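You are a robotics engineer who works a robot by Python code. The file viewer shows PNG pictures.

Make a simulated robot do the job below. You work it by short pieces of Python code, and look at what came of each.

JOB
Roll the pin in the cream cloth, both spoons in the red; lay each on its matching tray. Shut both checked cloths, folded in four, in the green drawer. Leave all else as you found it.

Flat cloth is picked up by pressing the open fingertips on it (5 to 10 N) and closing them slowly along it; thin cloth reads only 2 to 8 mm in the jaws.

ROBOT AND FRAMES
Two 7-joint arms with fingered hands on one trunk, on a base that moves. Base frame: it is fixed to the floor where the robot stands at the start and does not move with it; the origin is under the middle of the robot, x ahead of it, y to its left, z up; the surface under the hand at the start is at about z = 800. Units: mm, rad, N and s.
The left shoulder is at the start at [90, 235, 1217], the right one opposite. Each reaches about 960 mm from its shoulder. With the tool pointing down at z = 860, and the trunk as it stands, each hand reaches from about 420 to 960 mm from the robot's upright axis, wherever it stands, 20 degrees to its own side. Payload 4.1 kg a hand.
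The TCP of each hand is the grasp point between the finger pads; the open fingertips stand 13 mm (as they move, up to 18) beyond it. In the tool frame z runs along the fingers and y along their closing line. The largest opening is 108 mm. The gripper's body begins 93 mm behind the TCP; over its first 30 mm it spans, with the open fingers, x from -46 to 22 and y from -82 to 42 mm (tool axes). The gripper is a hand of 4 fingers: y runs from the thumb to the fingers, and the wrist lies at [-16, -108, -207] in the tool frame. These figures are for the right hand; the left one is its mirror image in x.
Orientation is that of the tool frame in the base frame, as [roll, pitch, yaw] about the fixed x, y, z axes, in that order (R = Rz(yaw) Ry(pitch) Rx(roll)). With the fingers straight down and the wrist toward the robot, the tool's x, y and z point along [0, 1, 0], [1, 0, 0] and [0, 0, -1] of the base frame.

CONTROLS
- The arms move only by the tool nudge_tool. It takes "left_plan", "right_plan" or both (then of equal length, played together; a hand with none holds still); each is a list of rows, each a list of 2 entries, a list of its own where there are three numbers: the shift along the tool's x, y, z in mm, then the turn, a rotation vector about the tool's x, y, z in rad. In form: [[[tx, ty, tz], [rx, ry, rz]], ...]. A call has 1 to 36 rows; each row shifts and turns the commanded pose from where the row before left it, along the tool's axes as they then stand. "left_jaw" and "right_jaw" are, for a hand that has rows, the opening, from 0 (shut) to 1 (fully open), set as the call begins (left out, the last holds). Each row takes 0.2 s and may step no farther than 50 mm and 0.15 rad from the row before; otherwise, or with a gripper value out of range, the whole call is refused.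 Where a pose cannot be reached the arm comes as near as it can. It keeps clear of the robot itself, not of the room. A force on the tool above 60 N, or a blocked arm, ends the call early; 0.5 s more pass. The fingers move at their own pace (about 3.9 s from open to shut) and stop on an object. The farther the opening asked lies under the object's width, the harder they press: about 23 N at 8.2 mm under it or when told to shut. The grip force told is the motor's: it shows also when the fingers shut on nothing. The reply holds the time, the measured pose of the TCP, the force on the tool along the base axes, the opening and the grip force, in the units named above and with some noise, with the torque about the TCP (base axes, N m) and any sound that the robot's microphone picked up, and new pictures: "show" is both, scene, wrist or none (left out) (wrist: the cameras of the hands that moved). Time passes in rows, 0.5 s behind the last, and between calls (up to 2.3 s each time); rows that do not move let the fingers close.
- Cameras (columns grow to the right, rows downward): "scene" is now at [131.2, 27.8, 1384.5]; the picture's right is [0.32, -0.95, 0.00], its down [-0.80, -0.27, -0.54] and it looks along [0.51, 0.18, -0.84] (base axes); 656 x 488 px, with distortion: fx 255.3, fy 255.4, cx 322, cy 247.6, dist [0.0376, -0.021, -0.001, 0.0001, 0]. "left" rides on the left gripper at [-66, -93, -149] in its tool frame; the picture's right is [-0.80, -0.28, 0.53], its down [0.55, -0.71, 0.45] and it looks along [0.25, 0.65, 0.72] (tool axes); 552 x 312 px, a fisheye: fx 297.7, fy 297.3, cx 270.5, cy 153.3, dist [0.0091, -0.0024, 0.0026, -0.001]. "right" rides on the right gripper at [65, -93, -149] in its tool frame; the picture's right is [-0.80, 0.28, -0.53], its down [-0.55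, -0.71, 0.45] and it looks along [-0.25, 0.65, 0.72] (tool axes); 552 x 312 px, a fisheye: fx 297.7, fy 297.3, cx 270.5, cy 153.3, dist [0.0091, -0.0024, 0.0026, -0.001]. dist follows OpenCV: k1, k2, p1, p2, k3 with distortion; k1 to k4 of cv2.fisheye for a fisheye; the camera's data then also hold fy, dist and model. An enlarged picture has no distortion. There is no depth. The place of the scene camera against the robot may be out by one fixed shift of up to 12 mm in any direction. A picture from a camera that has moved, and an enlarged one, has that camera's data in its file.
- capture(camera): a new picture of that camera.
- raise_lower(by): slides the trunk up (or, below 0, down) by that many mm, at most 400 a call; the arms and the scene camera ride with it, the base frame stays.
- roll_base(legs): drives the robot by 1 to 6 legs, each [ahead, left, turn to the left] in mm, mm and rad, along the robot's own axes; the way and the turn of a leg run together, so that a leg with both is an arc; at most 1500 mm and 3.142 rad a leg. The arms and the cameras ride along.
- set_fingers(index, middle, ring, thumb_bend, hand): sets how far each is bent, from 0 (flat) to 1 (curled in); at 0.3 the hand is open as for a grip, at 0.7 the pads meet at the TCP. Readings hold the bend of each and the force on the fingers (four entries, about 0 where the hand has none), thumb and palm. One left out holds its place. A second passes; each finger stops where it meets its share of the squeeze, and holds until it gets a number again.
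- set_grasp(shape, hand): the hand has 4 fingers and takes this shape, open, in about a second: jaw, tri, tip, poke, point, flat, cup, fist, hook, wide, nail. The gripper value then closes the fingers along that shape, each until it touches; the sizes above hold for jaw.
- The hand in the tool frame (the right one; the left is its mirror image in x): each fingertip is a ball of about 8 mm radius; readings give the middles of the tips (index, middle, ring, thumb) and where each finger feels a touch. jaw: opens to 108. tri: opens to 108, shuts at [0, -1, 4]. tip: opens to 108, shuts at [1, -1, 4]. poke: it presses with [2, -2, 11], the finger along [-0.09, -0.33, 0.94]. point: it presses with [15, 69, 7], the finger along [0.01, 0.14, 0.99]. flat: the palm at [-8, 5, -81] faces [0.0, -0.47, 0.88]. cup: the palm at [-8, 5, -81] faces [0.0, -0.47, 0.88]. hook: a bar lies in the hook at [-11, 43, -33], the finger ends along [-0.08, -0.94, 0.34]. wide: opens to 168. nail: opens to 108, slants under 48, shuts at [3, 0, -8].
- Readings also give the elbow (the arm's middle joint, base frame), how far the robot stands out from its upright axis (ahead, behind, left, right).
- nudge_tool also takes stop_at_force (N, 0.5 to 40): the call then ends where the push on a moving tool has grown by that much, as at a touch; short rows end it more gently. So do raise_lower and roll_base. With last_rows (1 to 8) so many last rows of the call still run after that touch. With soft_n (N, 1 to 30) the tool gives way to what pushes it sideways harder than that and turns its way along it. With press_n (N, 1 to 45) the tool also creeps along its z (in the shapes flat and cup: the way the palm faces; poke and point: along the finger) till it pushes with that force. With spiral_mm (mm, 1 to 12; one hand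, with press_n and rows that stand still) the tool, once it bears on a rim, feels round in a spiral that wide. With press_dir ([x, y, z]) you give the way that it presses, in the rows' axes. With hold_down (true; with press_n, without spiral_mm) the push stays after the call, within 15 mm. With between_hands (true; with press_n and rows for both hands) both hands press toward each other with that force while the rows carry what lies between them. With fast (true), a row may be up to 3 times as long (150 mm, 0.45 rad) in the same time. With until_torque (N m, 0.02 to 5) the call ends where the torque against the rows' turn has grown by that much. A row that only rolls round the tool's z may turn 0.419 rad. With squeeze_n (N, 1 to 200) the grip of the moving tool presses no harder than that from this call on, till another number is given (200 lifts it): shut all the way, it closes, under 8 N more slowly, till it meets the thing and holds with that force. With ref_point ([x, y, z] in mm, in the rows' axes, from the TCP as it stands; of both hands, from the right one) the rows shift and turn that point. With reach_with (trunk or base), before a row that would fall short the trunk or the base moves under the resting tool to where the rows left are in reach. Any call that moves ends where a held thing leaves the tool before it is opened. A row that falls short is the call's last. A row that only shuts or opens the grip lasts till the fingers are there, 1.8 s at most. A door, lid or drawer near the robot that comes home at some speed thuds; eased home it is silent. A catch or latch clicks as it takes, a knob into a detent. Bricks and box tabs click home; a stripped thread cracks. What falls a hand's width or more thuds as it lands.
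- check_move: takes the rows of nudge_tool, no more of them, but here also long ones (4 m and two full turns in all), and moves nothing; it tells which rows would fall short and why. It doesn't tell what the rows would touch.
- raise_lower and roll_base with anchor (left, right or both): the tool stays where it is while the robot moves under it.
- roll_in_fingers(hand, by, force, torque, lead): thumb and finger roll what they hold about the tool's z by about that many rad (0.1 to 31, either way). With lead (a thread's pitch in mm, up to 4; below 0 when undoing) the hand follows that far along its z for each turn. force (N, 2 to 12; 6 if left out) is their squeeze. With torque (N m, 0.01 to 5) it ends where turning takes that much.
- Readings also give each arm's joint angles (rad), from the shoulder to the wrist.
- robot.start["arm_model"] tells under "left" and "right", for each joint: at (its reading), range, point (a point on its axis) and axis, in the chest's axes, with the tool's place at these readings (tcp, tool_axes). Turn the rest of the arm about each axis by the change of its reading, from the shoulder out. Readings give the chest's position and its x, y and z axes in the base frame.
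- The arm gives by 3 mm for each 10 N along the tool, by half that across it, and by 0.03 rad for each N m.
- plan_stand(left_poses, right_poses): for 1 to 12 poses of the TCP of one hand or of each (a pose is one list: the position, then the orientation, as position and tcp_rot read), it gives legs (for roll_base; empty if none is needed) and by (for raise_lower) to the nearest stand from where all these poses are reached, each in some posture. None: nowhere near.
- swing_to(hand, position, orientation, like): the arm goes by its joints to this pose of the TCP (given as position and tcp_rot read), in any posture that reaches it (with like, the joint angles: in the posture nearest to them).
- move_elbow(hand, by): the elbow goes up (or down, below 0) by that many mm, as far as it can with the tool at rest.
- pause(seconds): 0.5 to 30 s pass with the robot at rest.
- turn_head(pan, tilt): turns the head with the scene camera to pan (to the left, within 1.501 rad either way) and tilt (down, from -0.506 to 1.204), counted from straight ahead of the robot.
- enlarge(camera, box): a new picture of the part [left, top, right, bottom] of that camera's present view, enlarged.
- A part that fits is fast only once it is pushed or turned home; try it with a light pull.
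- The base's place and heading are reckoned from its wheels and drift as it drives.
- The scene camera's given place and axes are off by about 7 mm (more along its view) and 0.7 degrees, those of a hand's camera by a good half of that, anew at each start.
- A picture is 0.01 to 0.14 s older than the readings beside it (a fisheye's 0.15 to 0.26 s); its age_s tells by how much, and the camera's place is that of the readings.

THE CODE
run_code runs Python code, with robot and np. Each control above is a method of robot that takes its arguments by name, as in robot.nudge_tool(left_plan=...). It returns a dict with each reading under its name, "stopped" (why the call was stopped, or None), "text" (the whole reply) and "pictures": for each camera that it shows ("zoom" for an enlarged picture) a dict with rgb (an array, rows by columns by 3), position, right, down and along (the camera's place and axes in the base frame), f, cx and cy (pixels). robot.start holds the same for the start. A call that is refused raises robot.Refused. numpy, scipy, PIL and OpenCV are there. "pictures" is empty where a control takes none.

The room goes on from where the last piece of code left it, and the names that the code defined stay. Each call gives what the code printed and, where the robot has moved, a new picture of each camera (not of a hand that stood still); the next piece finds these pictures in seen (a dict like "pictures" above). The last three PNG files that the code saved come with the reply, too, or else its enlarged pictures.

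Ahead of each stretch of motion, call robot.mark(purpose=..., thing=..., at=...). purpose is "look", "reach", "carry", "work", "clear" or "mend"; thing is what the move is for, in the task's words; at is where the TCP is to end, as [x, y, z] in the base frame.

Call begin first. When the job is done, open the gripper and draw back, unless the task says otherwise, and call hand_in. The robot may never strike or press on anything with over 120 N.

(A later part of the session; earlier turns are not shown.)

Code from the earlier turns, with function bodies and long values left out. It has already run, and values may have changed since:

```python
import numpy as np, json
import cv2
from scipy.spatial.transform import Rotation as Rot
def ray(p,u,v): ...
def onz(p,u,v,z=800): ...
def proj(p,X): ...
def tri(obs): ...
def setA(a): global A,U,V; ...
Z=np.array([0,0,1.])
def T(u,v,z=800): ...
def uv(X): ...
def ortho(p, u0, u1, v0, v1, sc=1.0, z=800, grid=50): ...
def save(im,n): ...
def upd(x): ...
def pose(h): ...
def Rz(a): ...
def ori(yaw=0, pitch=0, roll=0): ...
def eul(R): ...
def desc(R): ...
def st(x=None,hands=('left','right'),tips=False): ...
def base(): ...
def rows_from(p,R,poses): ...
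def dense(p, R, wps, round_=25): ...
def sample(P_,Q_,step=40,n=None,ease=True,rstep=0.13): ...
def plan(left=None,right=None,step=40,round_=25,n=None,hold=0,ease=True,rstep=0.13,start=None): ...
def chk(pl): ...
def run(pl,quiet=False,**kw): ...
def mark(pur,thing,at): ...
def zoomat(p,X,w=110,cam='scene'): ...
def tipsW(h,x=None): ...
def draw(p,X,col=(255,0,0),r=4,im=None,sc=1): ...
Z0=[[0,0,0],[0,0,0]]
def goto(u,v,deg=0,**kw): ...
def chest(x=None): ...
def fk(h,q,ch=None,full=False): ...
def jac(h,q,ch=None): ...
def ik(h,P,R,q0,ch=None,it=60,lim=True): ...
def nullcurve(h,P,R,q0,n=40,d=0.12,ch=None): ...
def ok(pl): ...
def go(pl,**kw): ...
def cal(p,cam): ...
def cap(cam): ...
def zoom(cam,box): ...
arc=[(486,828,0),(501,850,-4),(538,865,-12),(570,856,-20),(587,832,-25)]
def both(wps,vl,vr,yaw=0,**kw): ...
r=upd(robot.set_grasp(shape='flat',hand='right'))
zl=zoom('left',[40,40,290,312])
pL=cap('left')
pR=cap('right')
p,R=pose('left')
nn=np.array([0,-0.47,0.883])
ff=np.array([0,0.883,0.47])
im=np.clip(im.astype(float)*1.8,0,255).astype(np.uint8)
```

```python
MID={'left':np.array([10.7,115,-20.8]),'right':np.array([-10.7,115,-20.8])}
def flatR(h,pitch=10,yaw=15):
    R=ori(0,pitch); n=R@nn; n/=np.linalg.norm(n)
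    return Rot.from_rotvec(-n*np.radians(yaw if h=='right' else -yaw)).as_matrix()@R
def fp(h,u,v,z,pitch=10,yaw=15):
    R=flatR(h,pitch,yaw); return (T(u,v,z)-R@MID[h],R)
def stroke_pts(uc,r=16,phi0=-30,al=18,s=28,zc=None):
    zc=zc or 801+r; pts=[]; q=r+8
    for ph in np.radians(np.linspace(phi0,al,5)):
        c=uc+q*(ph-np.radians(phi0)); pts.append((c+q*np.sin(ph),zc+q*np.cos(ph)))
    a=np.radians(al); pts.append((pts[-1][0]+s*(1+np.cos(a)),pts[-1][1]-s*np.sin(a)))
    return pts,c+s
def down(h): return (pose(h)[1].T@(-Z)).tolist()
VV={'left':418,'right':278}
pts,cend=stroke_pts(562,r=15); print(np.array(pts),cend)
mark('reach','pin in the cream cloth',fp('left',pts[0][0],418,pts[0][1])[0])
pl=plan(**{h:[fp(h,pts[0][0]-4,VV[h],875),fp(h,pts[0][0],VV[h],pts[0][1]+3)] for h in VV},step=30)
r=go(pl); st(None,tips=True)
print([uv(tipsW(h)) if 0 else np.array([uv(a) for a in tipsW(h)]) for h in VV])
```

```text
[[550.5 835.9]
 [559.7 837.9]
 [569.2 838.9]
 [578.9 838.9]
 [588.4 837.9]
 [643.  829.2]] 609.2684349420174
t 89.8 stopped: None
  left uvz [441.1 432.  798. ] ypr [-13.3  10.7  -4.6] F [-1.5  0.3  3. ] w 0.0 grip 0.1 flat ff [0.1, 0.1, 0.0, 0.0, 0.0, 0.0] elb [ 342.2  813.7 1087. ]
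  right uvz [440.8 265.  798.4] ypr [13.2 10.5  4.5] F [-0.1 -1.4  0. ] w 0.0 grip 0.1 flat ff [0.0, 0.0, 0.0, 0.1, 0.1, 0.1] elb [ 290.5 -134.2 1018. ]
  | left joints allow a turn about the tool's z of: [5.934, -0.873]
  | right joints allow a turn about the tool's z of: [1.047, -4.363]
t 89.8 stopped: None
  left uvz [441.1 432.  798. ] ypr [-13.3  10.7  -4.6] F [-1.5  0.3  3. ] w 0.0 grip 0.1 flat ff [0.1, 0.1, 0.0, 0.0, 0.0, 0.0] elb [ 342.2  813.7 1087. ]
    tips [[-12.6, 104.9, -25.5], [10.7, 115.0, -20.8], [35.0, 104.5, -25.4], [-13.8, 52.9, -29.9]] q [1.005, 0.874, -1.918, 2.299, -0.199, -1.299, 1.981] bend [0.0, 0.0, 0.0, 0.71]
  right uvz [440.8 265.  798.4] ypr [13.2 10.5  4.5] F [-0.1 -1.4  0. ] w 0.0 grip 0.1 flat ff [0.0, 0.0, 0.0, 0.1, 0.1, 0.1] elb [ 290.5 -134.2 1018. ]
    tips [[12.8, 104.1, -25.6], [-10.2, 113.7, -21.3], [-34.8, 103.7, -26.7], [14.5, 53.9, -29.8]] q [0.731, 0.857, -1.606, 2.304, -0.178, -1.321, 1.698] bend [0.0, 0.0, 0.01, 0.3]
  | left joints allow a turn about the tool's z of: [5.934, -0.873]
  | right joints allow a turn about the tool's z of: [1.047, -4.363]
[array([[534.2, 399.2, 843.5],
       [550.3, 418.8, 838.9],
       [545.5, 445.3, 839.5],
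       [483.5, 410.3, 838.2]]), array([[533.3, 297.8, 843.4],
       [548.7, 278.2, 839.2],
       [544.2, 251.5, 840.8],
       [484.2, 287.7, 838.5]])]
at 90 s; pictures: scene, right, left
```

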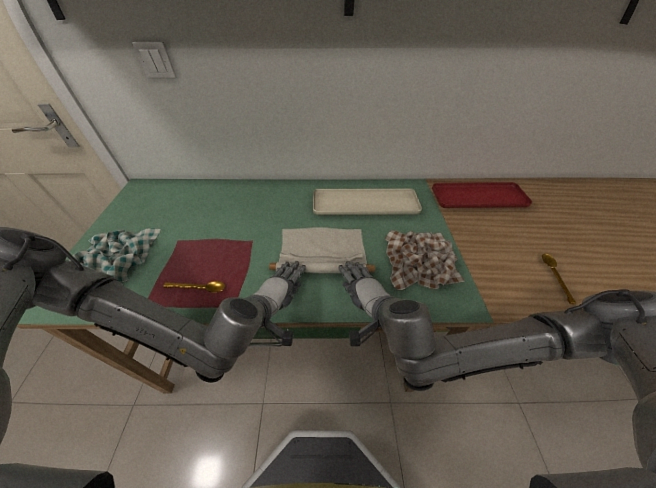

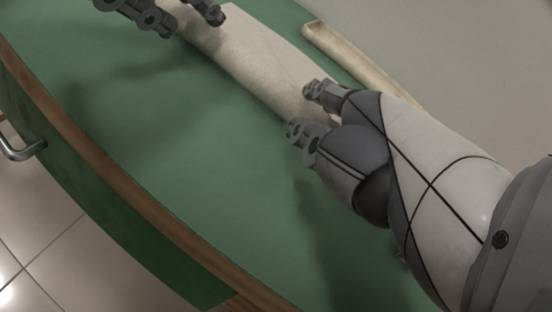

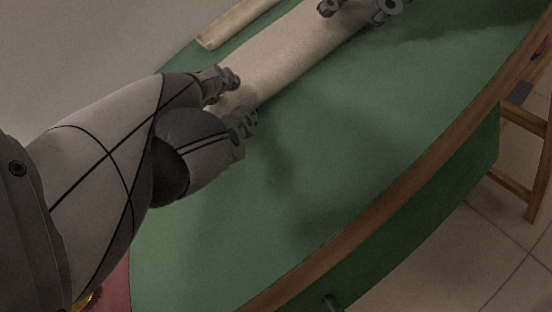

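```python
mark('work','pin in the cream cloth',fp('left',pts[-1][0],418,pts[-1][1])[0])
r=go(plan(**{h:[fp(h,pts[0][0],VV[h],pts[0][1]-1)] for h in VV},hold=1),quiet=False)
```

```text
t 90.5 stopped: None
  left uvz [441.3 431.3 794.7] ypr [-13.7  10.3  -4.7] F [-1.3  0.5  2.9] w 0.0 grip 0.0 flat ff [0.1, 0.1, 0.0, 0.1, 0.1, 0.1] elb [ 342.2  813.7 1087. ]
  right uvz [441.2 264.  794.5] ypr [13.2 10.5  4.6] F [0.3 0.1 1.5] w 0.0 grip 0.1 flat ff [0.0, 0.0, 0.0, 0.0, 0.0, 0.0] elb [ 288.7 -135.  1017. ]
  | left joints allow a turn about the tool's z of: [5.934, -1.222]
  | right joints allow a turn about the tool's z of: [0.873, -4.363]
at 91 s; pictures: scene, right, left
```

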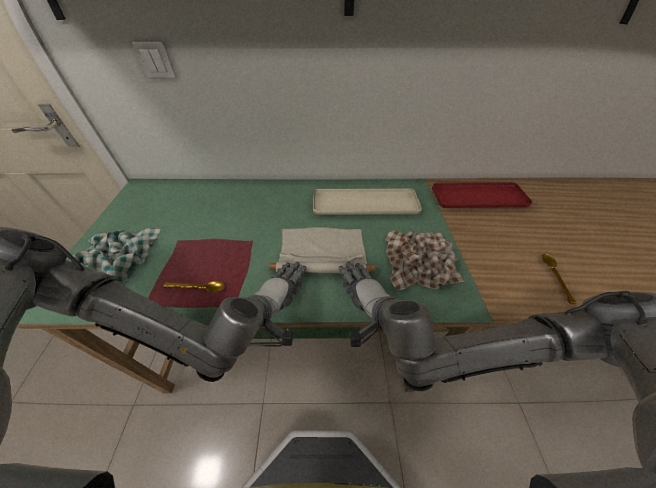

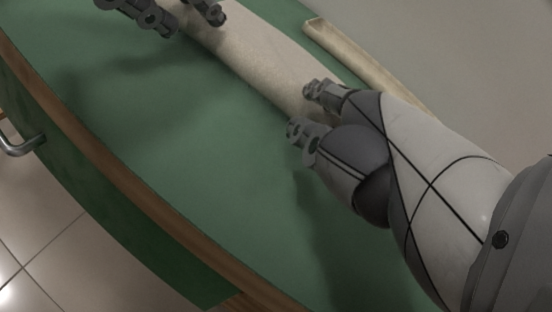

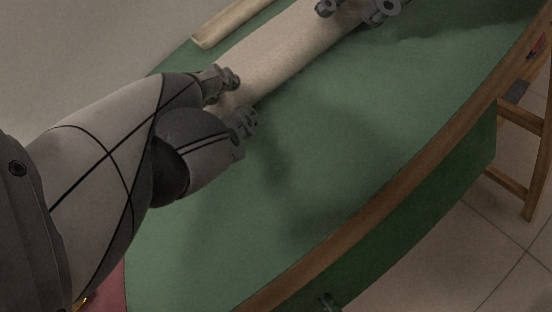

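```python
def relplan(pts,hands,step=9,pre=0):
    D={}
    for h in hands:
        p,R=pose(h); D[h]=[(p+T(u-pts[0][0],0,z-pts[0][1]),R) for u,z in pts[1:]]
    pl=plan(**D,step=step,round_=4,ease=False)
    return {k:[Z0]*pre+v for k,v in pl.items()}
PD=[0,-0.18,0.98]
r=go(relplan(pts,VV,pre=3),press_n=6,press_dir=PD)
print([np.array([uv(a) for a in tipsW(h)]) for h in VV])
zs=zoom('scene',[250,200,400,312])
```

```text
t 93.8 stopped: None
  left uvz [533.7 431.  781.1] ypr [-13.7  10.3  -4.7] F [-1.4 -0.4  1.5] w 103.7 grip 0.0 flat ff [0.1, 0.0, 0.1, 0.0, 0.0, 0.0] elb [ 355.4  804.4 1098. ]
  right uvz [533.4 265.5 780.1] ypr [13.7 10.5  4.7] F [-0.7  1.   1.6] w 103.7 grip 0.0 flat ff [0.1, 0.0, 0.0, 0.1, 0.0, 0.1] elb [ 312.8 -120.5 1030. ]
  | left joints allow a turn about the tool's z of: [6.109, -1.571]
  | right joints allow a turn about the tool's z of: [1.222, -6.109]
[array([[624.5, 397.9, 826.6],
       [643.2, 417.2, 821.2],
       [640.1, 443.2, 822.6],
       [576.2, 408.9, 821. ]]), array([[623.4, 297.8, 825. ],
       [641.9, 278.4, 819.8],
       [637. , 252.7, 822.3],
       [576.6, 288.3, 820.3]])]
at 95 s; pictures: scene, right, left, 131_zoom.png
```

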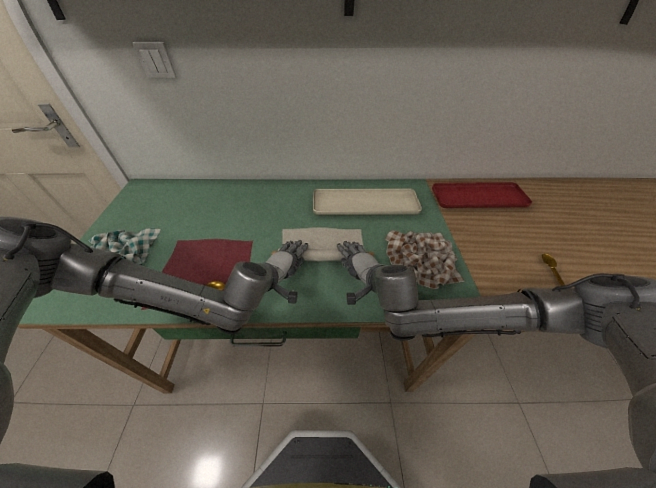

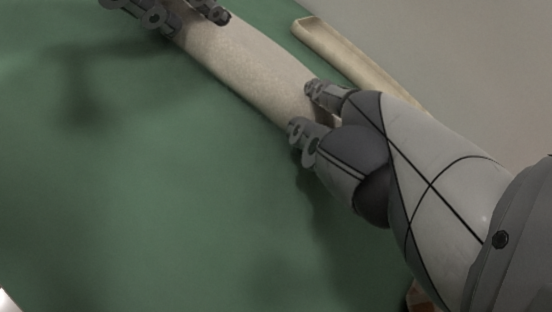

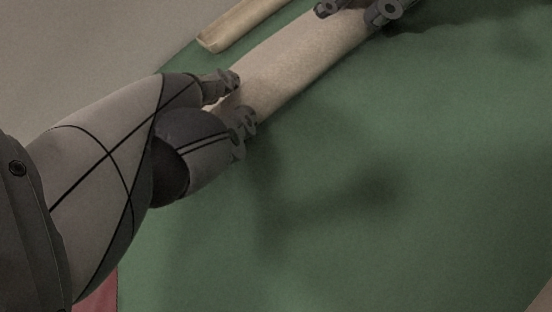

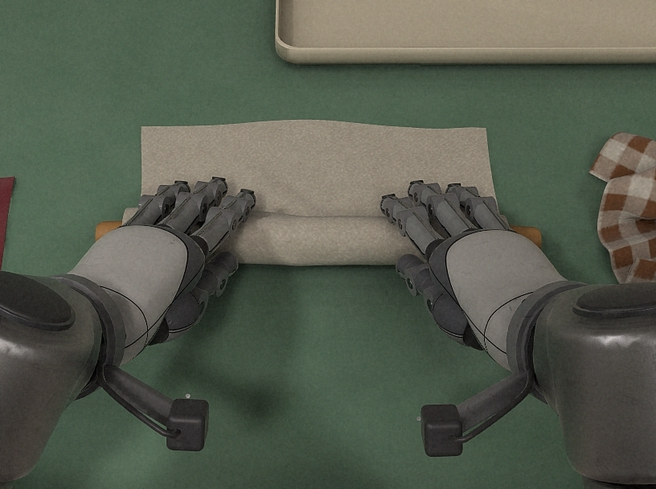

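```python
print(uv(onz(zs,97,231,814)),uv(onz(zs,541,236,814)),uv(onz(zs,315,265,812)),uv(onz(zs,315,217,820)))
z1=zoom('scene',[265,222,345,282]); save(z1['rgb'],'a')
save(np.hstack([zoom('left',[190,0,410,160])['rgb'],zoom('right',[130,0,350,160])['rgb']]),'b')
```

```text
[609.2 496.3 814. ] [606.2 195.1 814. ] [582.1 348.  812. ] [617.3 348.2 820. ]
at 95 s; pictures: a.png, b.png
```

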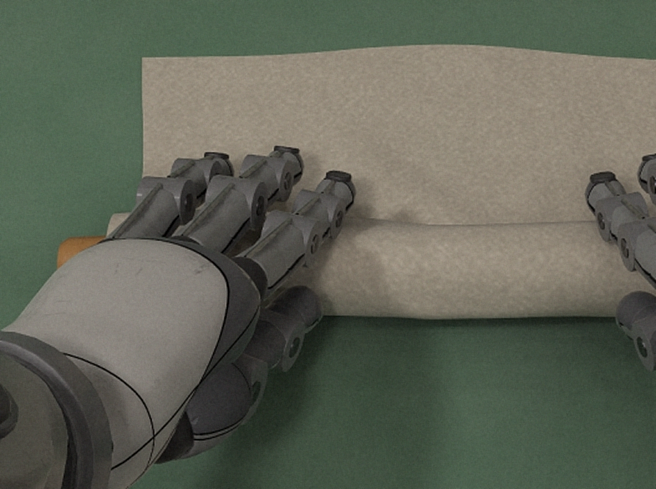

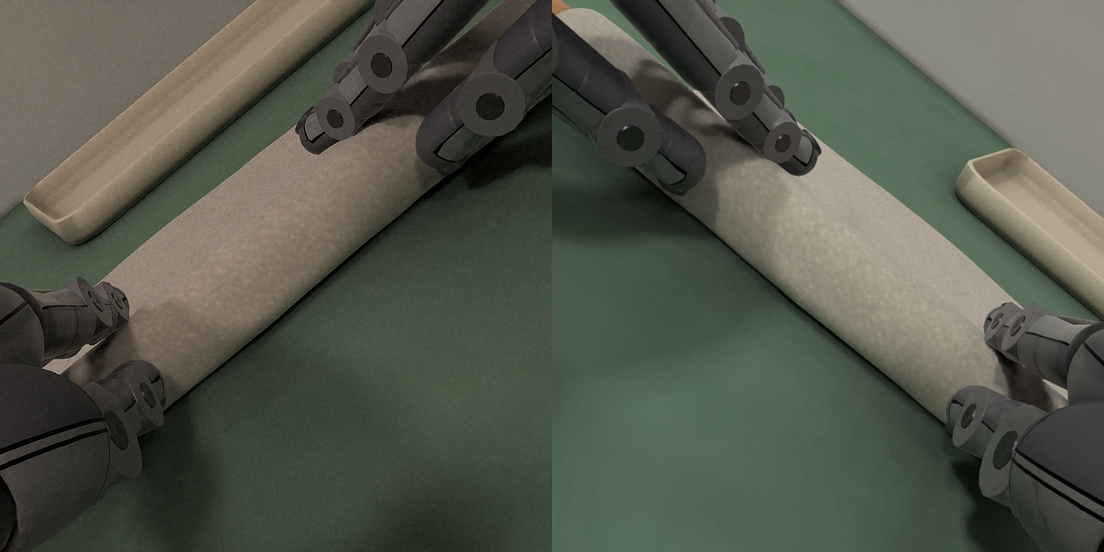

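```python
def tipu(h): return uv(tipsW(h)[1])
def next_stroke(uc,r_=16,s=28,phi0=-30,press=6):
    pts,cend=stroke_pts(uc,r=r_,s=s,phi0=phi0)
    mark('work','pin in the cream cloth',fp('left',pts[-1][0],418,pts[-1][1])[0])
    top=801+2*r_+8+14
    pl=plan(**{h:[fp(h,tipu(h)[0]-4,VV[h],top-2),fp(h,pts[0][0]-2,VV[h],top+2),fp(h,pts[0][0],VV[h],pts[0][1]-2)] for h in VV},step=16,round_=12)
    go(pl,quiet=True)
    x=go(relplan(pts,VV,pre=2),press_n=press,press_dir=PD); print('expect',cend,[tipu(h) for h in VV])
    return x
r=next_stroke(607.5)
zs=zoom('scene',[250,190,400,302]); save(zs['rgb'],'a')
save(np.hstack([zoom('left',[190,0,410,160])['rgb'],zoom('right',[130,0,350,160])['rgb']]),'b')
```

```text
t 99.9 stopped: None
  left uvz [579.5 430.6 781.6] ypr [-13.3  10.7  -4.7] F [-1.5 -0.6  1. ] w 0.0 grip 0.1 flat ff [0.1, 0.1, 0.0, 0.0, 0.1, 0.1] elb [ 361.8  795.3 1098. ]
  right uvz [580.3 265.5 778.2] ypr [13.1 10.9  4.7] F [-1.4  1.4  1.6] w 103.7 grip 0.1 flat ff [0.0, 0.0, 0.0, 0.1, 0.0, 0.0] elb [ 322.6 -108.3 1029. ]
  | left joints allow a turn about the tool's z of: [6.109, -1.745]
  | right joints allow a turn about the tool's z of: [1.396, -6.109]
expect 655.6061929829747 [array([689. , 418.1, 822.2]), array([689.6, 277.7, 820. ])]
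at 100 s; pictures: scene, right, left, a.png, b.png
```

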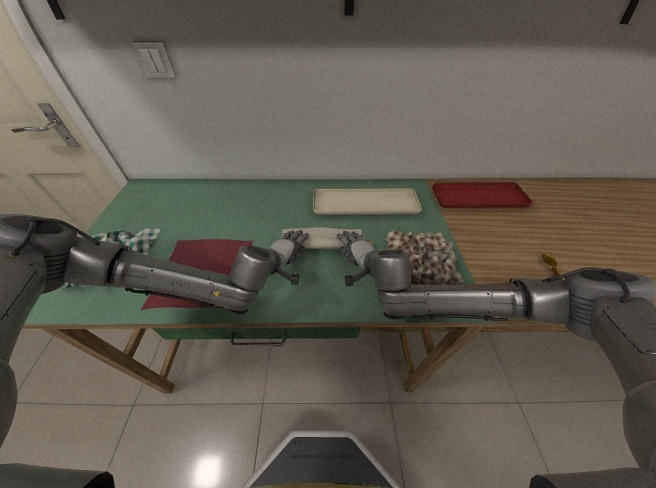

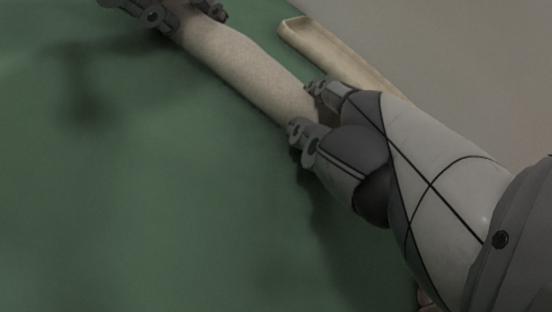

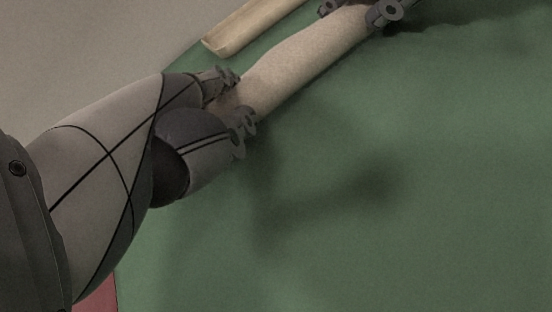

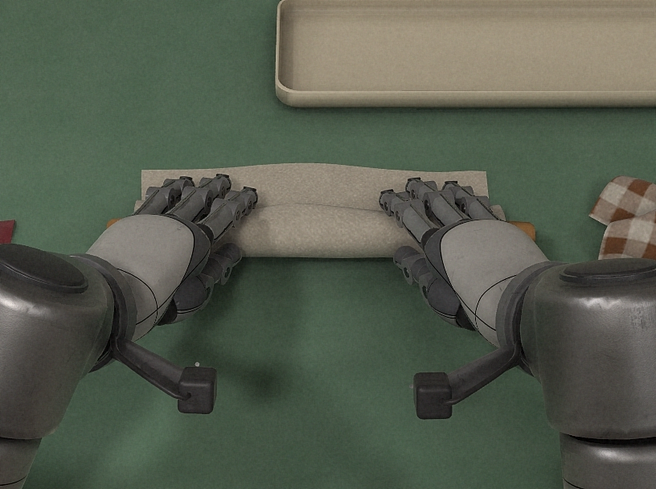

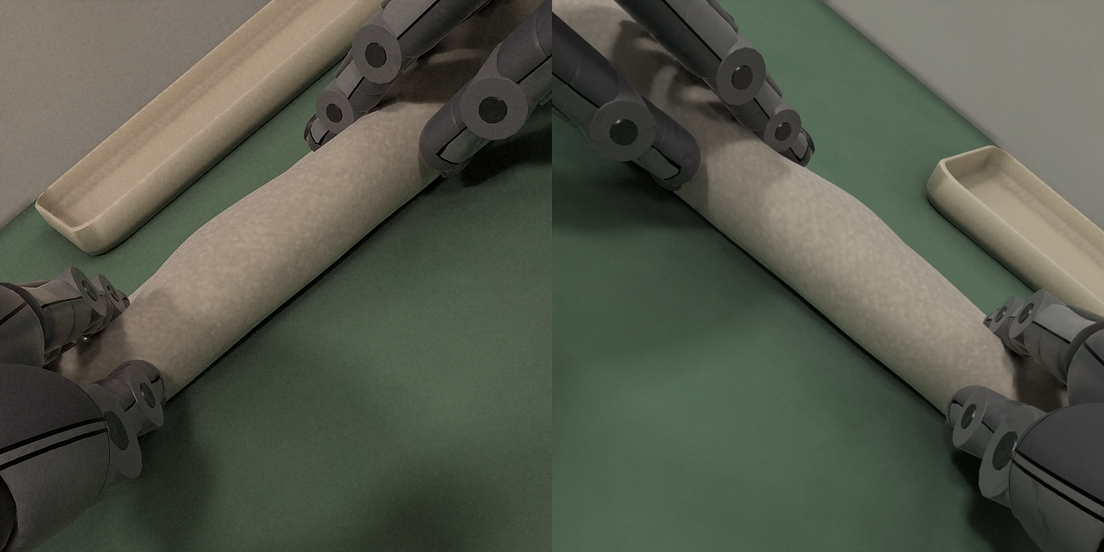

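```python
print(uv(onz(zs,108,226,814)),uv(onz(zs,535,231,814)),uv(onz(zs,315,257,812)),uv(onz(zs,315,163,801)))
uc=(uv(onz(zs,108,226,814))[0]+uv(onz(zs,535,231,814))[0])/2; print(uc)
r=next_stroke(uc+1,r_=17)
zs=zoom('scene',[250,180,400,292]); save(zs['rgb'],'a')
save(np.hstack([zoom('left',[190,0,410,160])['rgb'],zoom('right',[130,0,350,160])['rgb']]),'b')
```

```text
[653.6 494.7 814. ] [650.2 193.8 814. ] [627.1 348.4 812. ] [730.9 348.9 801. ]
651.9025082267385
t 105.0 stopped: None
  left uvz [627.1 430.1 782.8] ypr [-13.3  10.5  -4.6] F [-0.8  2.3  1.1] w 103.7 grip 0.0 flat ff [0.0, 0.0, 0.1, 0.0, 0.1, 0.1] elb [ 371.3  782.  1100. ]
  right uvz [626.5 265.9 781. ] ypr [13.7 10.5  4.5] F [-2.9  1.1  4.8] w 0.0 grip 0.1 flat ff [0.1, 0.1, 0.0, 0.0, 0.0, 0.1] elb [ 337.8  -93.5 1035. ]
  | left joints allow a turn about the tool's z of: [6.109, -2.094]
  | right joints allow a turn about the tool's z of: [2.094, -6.109]
expect 701.8464592506705 [array([736.2, 417.7, 823.2]), array([734.7, 278.9, 820.6])]
at 105 s; pictures: scene, right, left, a.png, b.png
```

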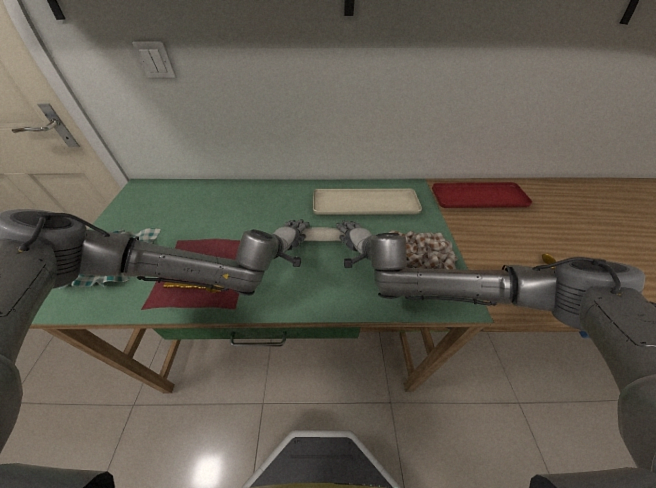

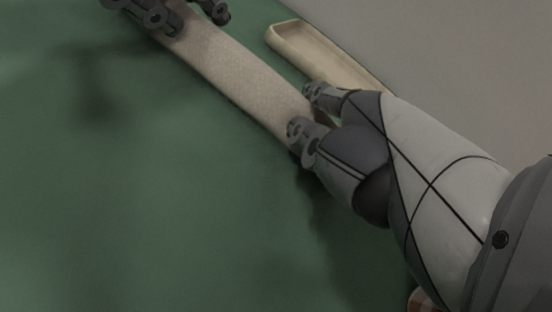

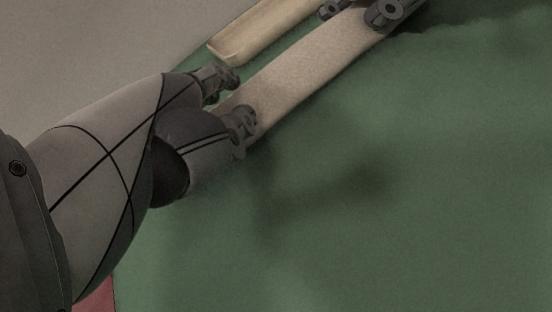

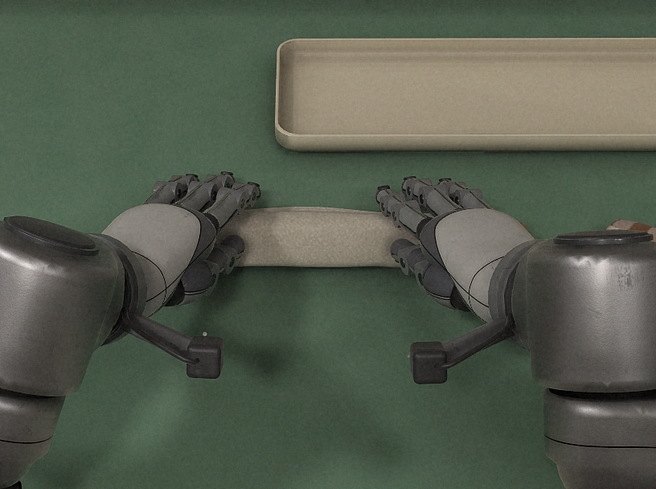

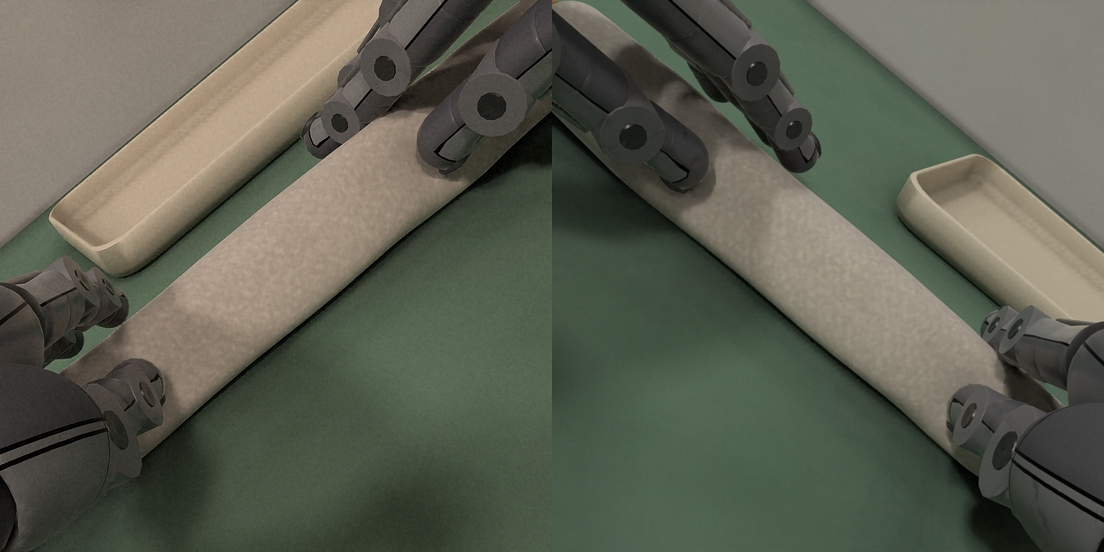

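```python
pl=plan(**{h:[fp(h,tipu(h)[0]-4,VV[h],858),fp(h,682,VV[h],862)] for h in VV},step=16,round_=12)
r=go(pl)
zs=zoom('scene',[260,190,390,287]); save(zs['rgb'],'a')
save(np.hstack([zoom('left',[190,0,450,200])['rgb'],zoom('right',[90,0,350,200])['rgb']]),'b')
```

```text
t 106.9 stopped: None
  left uvz [573.5 432.5 820.4] ypr [-13.7  10.6  -4.6] F [-0.5  1.   1. ] w 103.7 grip 0.1 flat ff [0.0, 0.1, 0.0, 0.1, 0.0, 0.0] elb [ 359.5  807.4 1117. ]
  right uvz [573.3 264.1 820.2] ypr [13.5 10.4  5. ] F [ 0.3  1.7 -0.6] w 0.0 grip 0.1 flat ff [0.0, 0.0, 0.0, 0.1, 0.0, 0.0] elb [ 326.7 -119.6 1047. ]
  | left joints allow a turn about the tool's z of: [6.109, -1.745]
  | right joints allow a turn about the tool's z of: [1.222, -6.109]
at 107 s; pictures: scene, right, left, a.png, b.png
```

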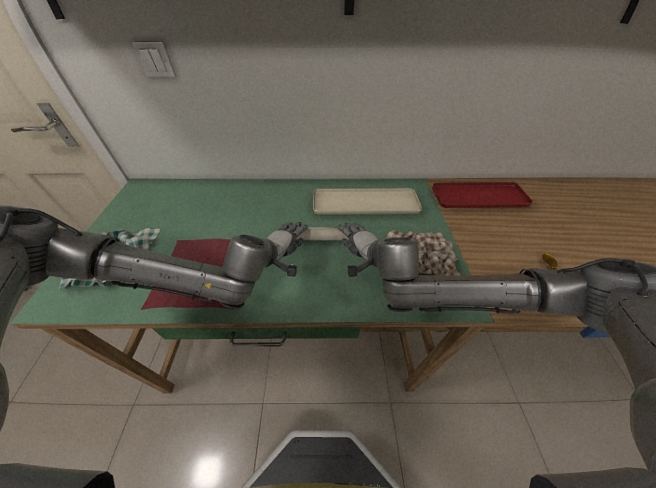

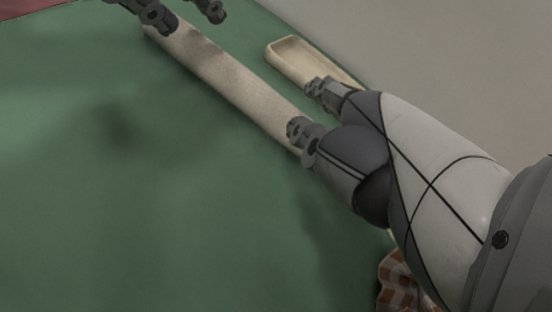

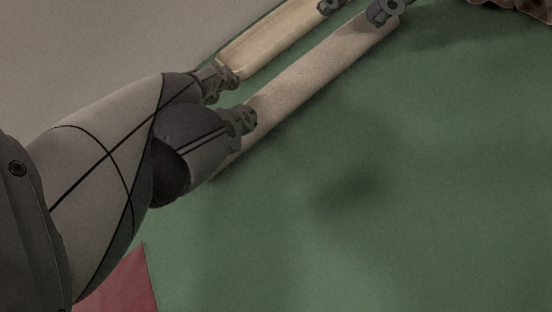

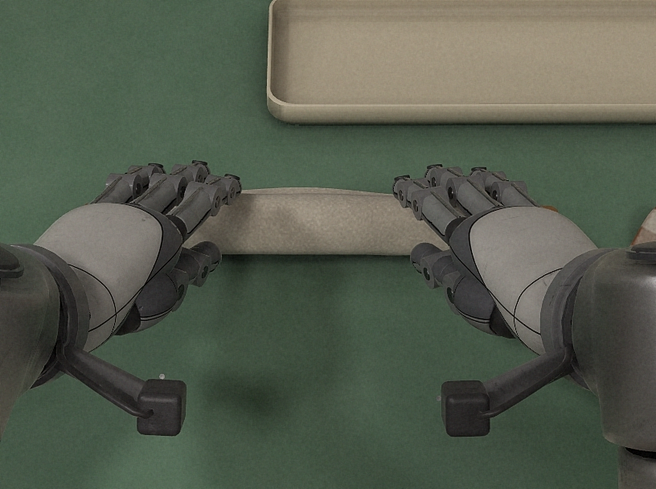

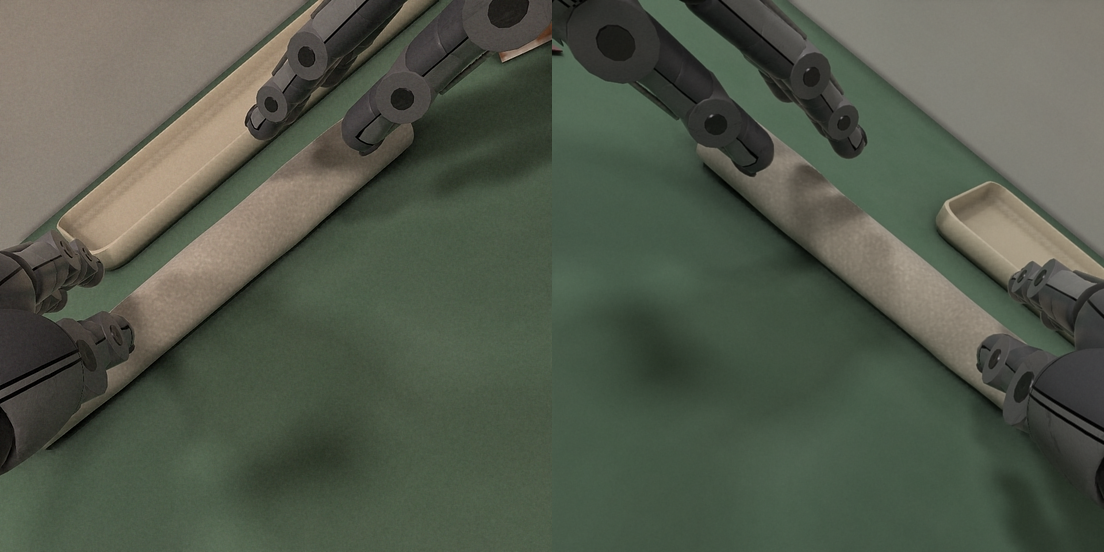

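```python
print(uv(onz(zs,553,208,822)),uv(onz(zs,315,254,808)),uv(onz(zs,315,194,826)),uv(onz(zs,315,188,801)))
pts,cend=stroke_pts(694,r=17,s=24,phi0=-32); print(np.array(pts),cend)
r=go(plan(**{h:[fp(h,pts[0][0],VV[h],pts[0][1]-3)] for h in VV},step=14),quiet=True)
r=go(relplan(pts,VV,pre=2),press_n=6,press_dir=PD); print([tipu(h) for h in VV])
zs=zoom('scene',[260,180,390,277]); save(zs['rgb'],'a')
save(np.hstack([zoom('left',[190,0,450,200])['rgb'],zoom('right',[90,0,350,200])['rgb']]),'b')
```

```text
[691.7 198.5 822. ] [664.8 347.2 808. ] [699.4 347.3 826. ] [730.3 347.4 801. ]
[[680.8 839.2]
 [691.1 841.6]
 [701.9 842.8]
 [712.8 842.9]
 [723.5 841.8]
 [770.4 834.4]] 739.8166156499291
t 111.2 stopped: None
  left uvz [661.3 430.2 783.5] ypr [-13.2  10.5  -4.8] F [ 0.1 -0.   2.6] w 103.7 grip 0.0 flat ff [0.1, 0.1, 0.0, 0.0, 0.1, 0.1] elb [ 377.2  771.5 1097. ]
  right uvz [661.1 265.6 781.9] ypr [13.1 10.6  4.5] F [ 1.  -0.4  1.5] w 103.7 grip 0.2 flat ff [0.0, 0.1, 0.0, 0.0, 0.1, 0.0] elb [ 348.4  -80.8 1036. ]
  | left joints allow a turn about the tool's z of: [6.109, -2.269]
  | right joints allow a turn about the tool's z of: [2.269, -6.109]
[array([770.5, 418. , 823.9]), array([769.8, 277.2, 822.1])]
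at 111 s; pictures: scene, right, left, a.png, b.png
```

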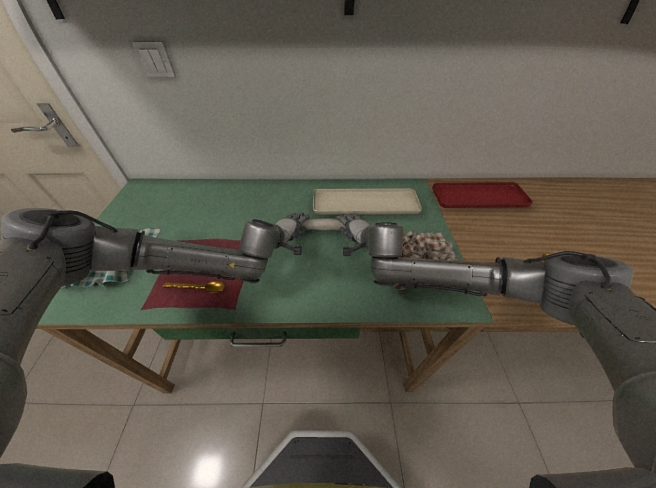

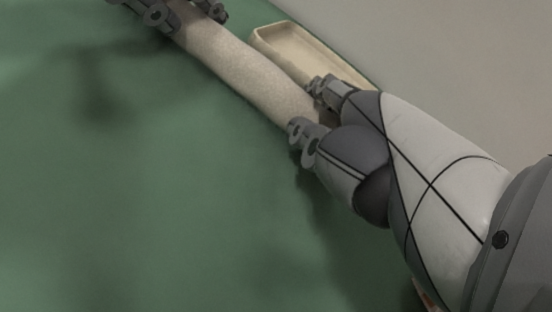

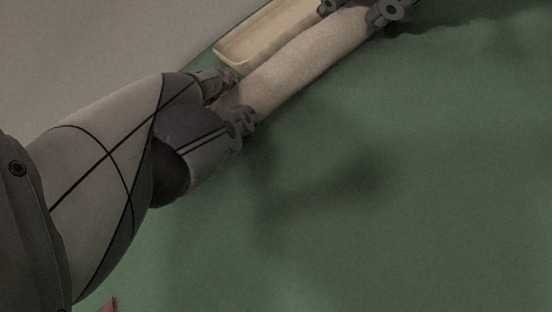

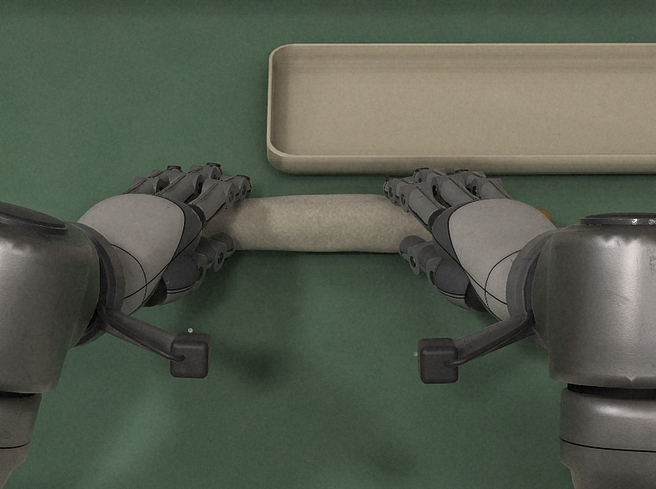

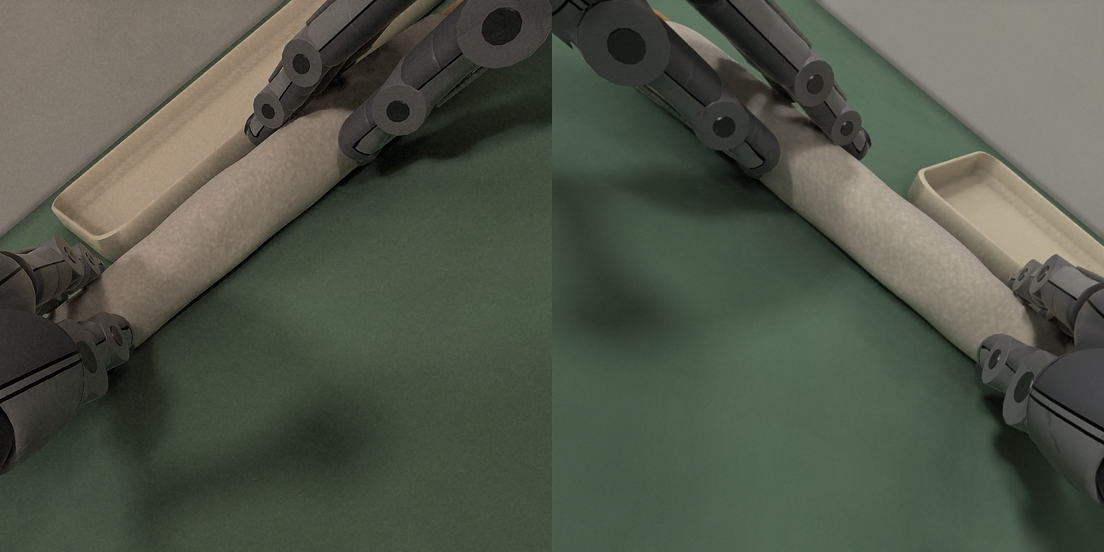

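```python
mark('clear','pin in the cream cloth',T(680,620,880))
pl=plan(left=[fp('left',768,418,875),(T(650,540,870),ori(-35,5)),(T(680,600,875),ori(-50,0))],right=[fp('right',768,278,875),(T(620,150,900),ori(35,5)),(T(560,-120,910),ori(75,0))],step=42,round_=30)
r=go(pl)
zs=zoom('scene',[270,190,390,270]); save(zs['rgb'],'a')
pL=cap('left'); zl=zoomat(pL,T(735,470,815),w=130,cam='left'); save(zl['rgb'],'b')
```

```text
t 114.2 stopped: None
  left uvz [679.9 600.2 876. ] ypr [-49.9  -0.1  -0.1] F [-1.2  1.4  2. ] w 0.0 grip 0.1 flat ff [0.0, 0.1, 0.1, 0.1, 0.0, 0.0] elb [ 382.7  776.3 1320. ]
  right uvz [ 560.9 -120.5  910.1] ypr [75.2  0.2  0. ] F [ 0.4  0.6 -0.8] w 0.0 grip 0.0 flat ff [0.1, 0.1, 0.0, 0.0, 0.0, 0.1] elb [ 230.3 -234.9 1256. ]
  | left joints allow a turn about the tool's z of: [1.396, -3.665]
  | right joints allow a turn about the tool's z of: [0.524, -2.269]
at 114 s; pictures: scene, right, left, a.png, b.png
```

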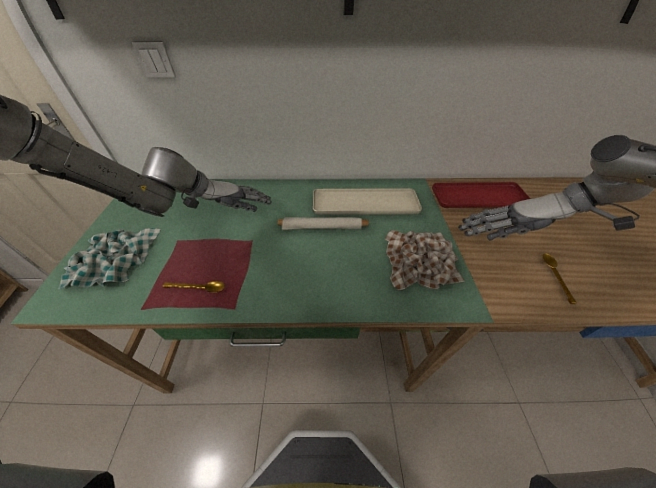

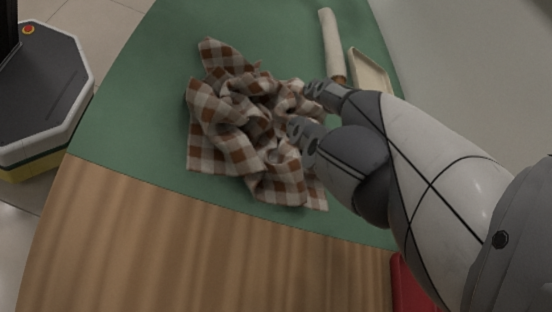

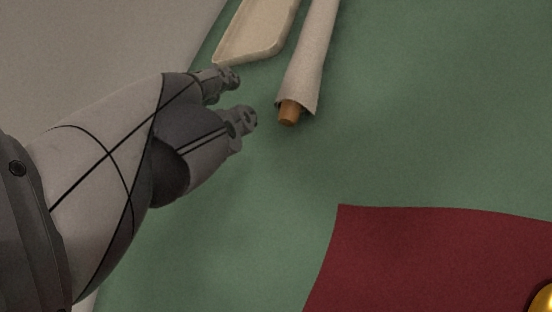

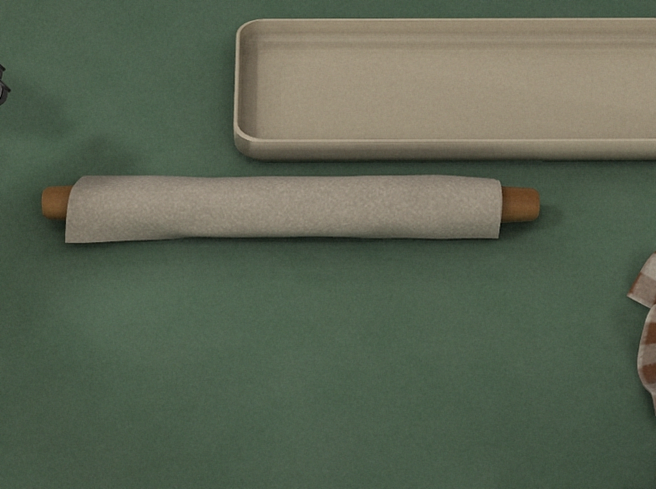

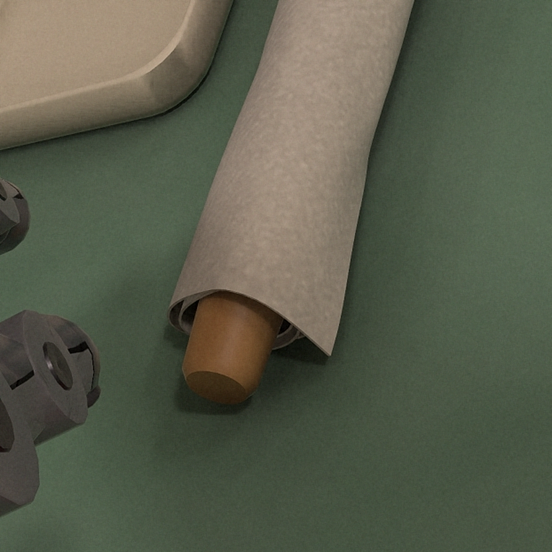

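```python
zs=zoom('scene',[510,235,610,315]); save(ortho(zs,420,650,-400,-200,3.0,z=808),'a')
print(chk(plan(right=[(T(545,-290,870),ori(83)),(T(535,-303,812),ori(83))])))
```

```text
every row is in reach
right fingertips at the last pose, as now bent (base frame): [[401.0, -405.0, 839.0], [427.0, -409.0, 834.0], [443.0, -430.0, 839.0], [374.0, -447.0, 843.0]]
at 114 s; pictures: scene, a.png
```

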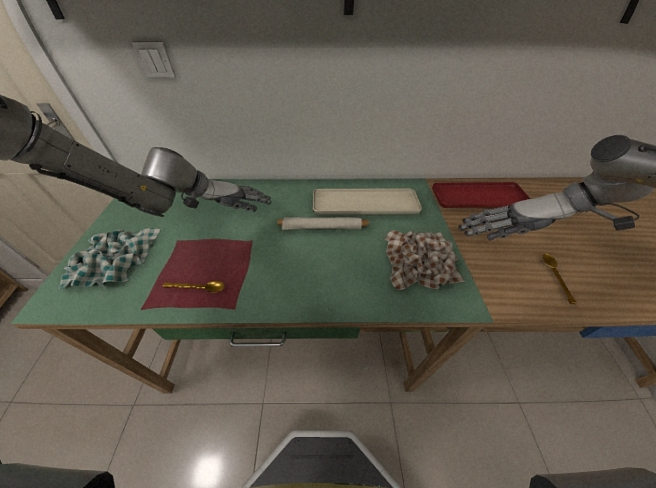

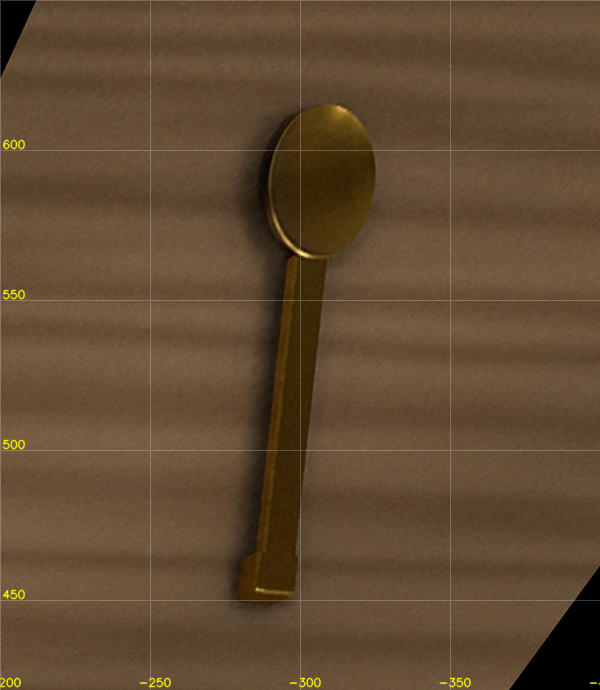

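```python
mark('reach','second spoon',T(525,-301,812))
r=upd(robot.set_grasp(shape='jaw',hand='right'))
r=go(plan(right=[(T(530,-280,885),ori(83.3)),(T(525,-301,840),ori(83.3))],step=32,hold=4),right_jaw=0.3)
pR=cap('right'); zs=zoom('scene',[510,225,610,315])
save(np.hstack([ortho(pR,420,650,-400,-200,3.0,z=808),ortho(zs,420,650,-400,-200,3.0,z=808)]),'a')
print(np.array([uv(a) for a in tipsW('right')]))
```

```text
t 118.5 stopped: None
  right uvz [ 525.8 -301.1  841.6] ypr [83.3 -0.3  0.2] F [-0.9  2.  -0.3] w 32.5 grip 0.1 jaw ff [0.0, 0.1, 0.0, 0.0, 0.0, 0.0] elb [ 276.2 -210.3 1176. ]
  | right joints allow a turn about the tool's z of: [1.222, -0.175]
[[ 519.6 -276.9  837.5]
 [ 537.6 -279.2  837.1]
 [ 556.8 -279.1  840.8]
 [ 524.4 -326.2  838.7]]
at 118 s; pictures: scene, right, a.png
```

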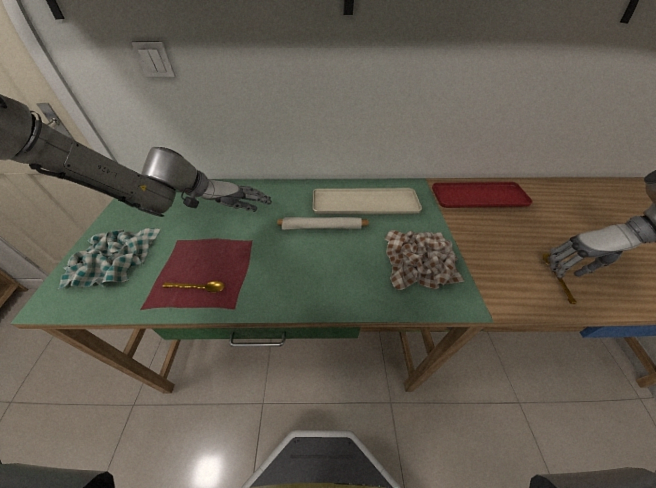

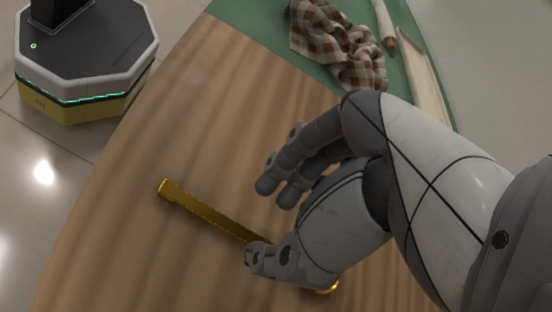

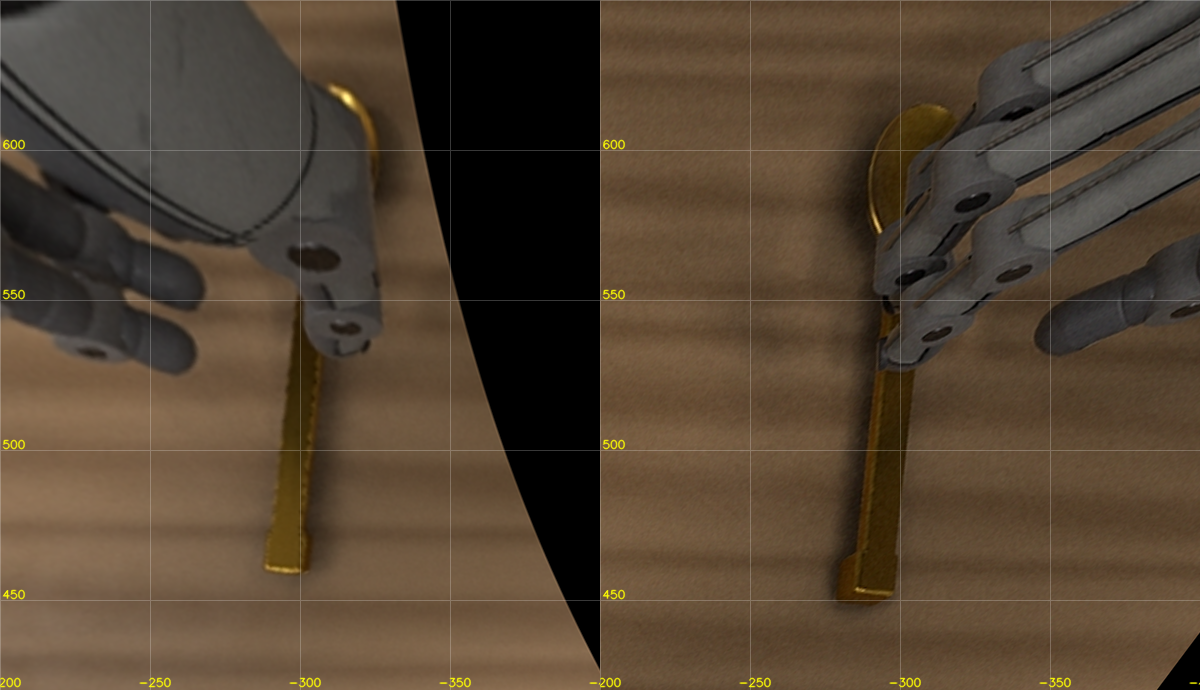

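```python
r=go(plan(right=[(T(526,-301,812.5),ori(83.3))],step=12),quiet=True)
r=run({'right_plan':[Z0]*3},press_n=3)
mark('work','second spoon',T(526,-301,812))
r=run({'right_plan':[Z0]*7},press_n=3,right_jaw=0,squeeze_n=9); st(None,['right'],True)
mark('carry','second spoon',T(505,700,825))
r=go(plan(right=[(T(526,-301,845),ori(83.3))],step=9))
save(zoom('right',[130,130,380,312])['rgb'],'a')
```

```text
t 120.9 stopped: None
  right uvz [ 526.  -301.1  813.2] ypr [83.4 -0.1  0. ] F [-0.8  1.6  3.7] w 31.2 grip 0.0 jaw ff [0.0, 0.1, 0.0, 0.1, 3.8, 0.0] elb [ 290.5 -195.9 1150. ]
  | right joints allow a turn about the tool's z of: [1.222, 0.0]
t 124.0 stopped: None
  right uvz [ 526.1 -301.   813.3] ypr [83.5  0.1 -0.1] F [-0.6  1.3  3.3] w 6.4 grip 5.1 jaw ff [2.3, 1.1, 2.6, 0.0, 5.4, 0.0] elb [ 289.6 -196.3 1150. ]
  | right joints allow a turn about the tool's z of: [1.222, 0.0]
t 124.0 stopped: None
  right uvz [ 526.1 -301.   813.3] ypr [83.5  0.1 -0.1] F [-0.6  1.3  3.3] w 6.4 grip 5.1 jaw ff [2.3, 1.1, 2.6, 0.0, 5.4, 0.0] elb [ 289.6 -196.3 1150. ]
    tips [[8.9, 10.2, 3.7], [-9.5, 9.9, 3.7], [-28.4, 6.0, 0.9], [0.5, -13.2, 3.6]] q [0.946, 1.173, -1.264, 0.559, 2.419, -1.527, -2.037] bend [0.68, 0.68, 0.7, 0.67]
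  | right joints allow a turn about the tool's z of: [1.222, 0.0]
t 125.1 stopped: stopped in row 4 (right hand): the held thing left the tool; the commanded pose is now the measured one
  right uvz [ 525.6 -301.3  836.5] ypr [83.4  0.   0. ] F [-1.1  1.7 -0.9] w 0.0 grip 1.2 jaw ff [0.0, 0.0, 0.0, 0.0, 0.1, 0.0] elb [ 276.7 -208.9 1170. ]
  | right joints allow a turn about the tool's z of: [1.222, -0.175]
  | stopped in row 4 (right hand): the held thing left the tool; the commanded pose is now the measured one
at 125 s; pictures: scene, right, a.png
```

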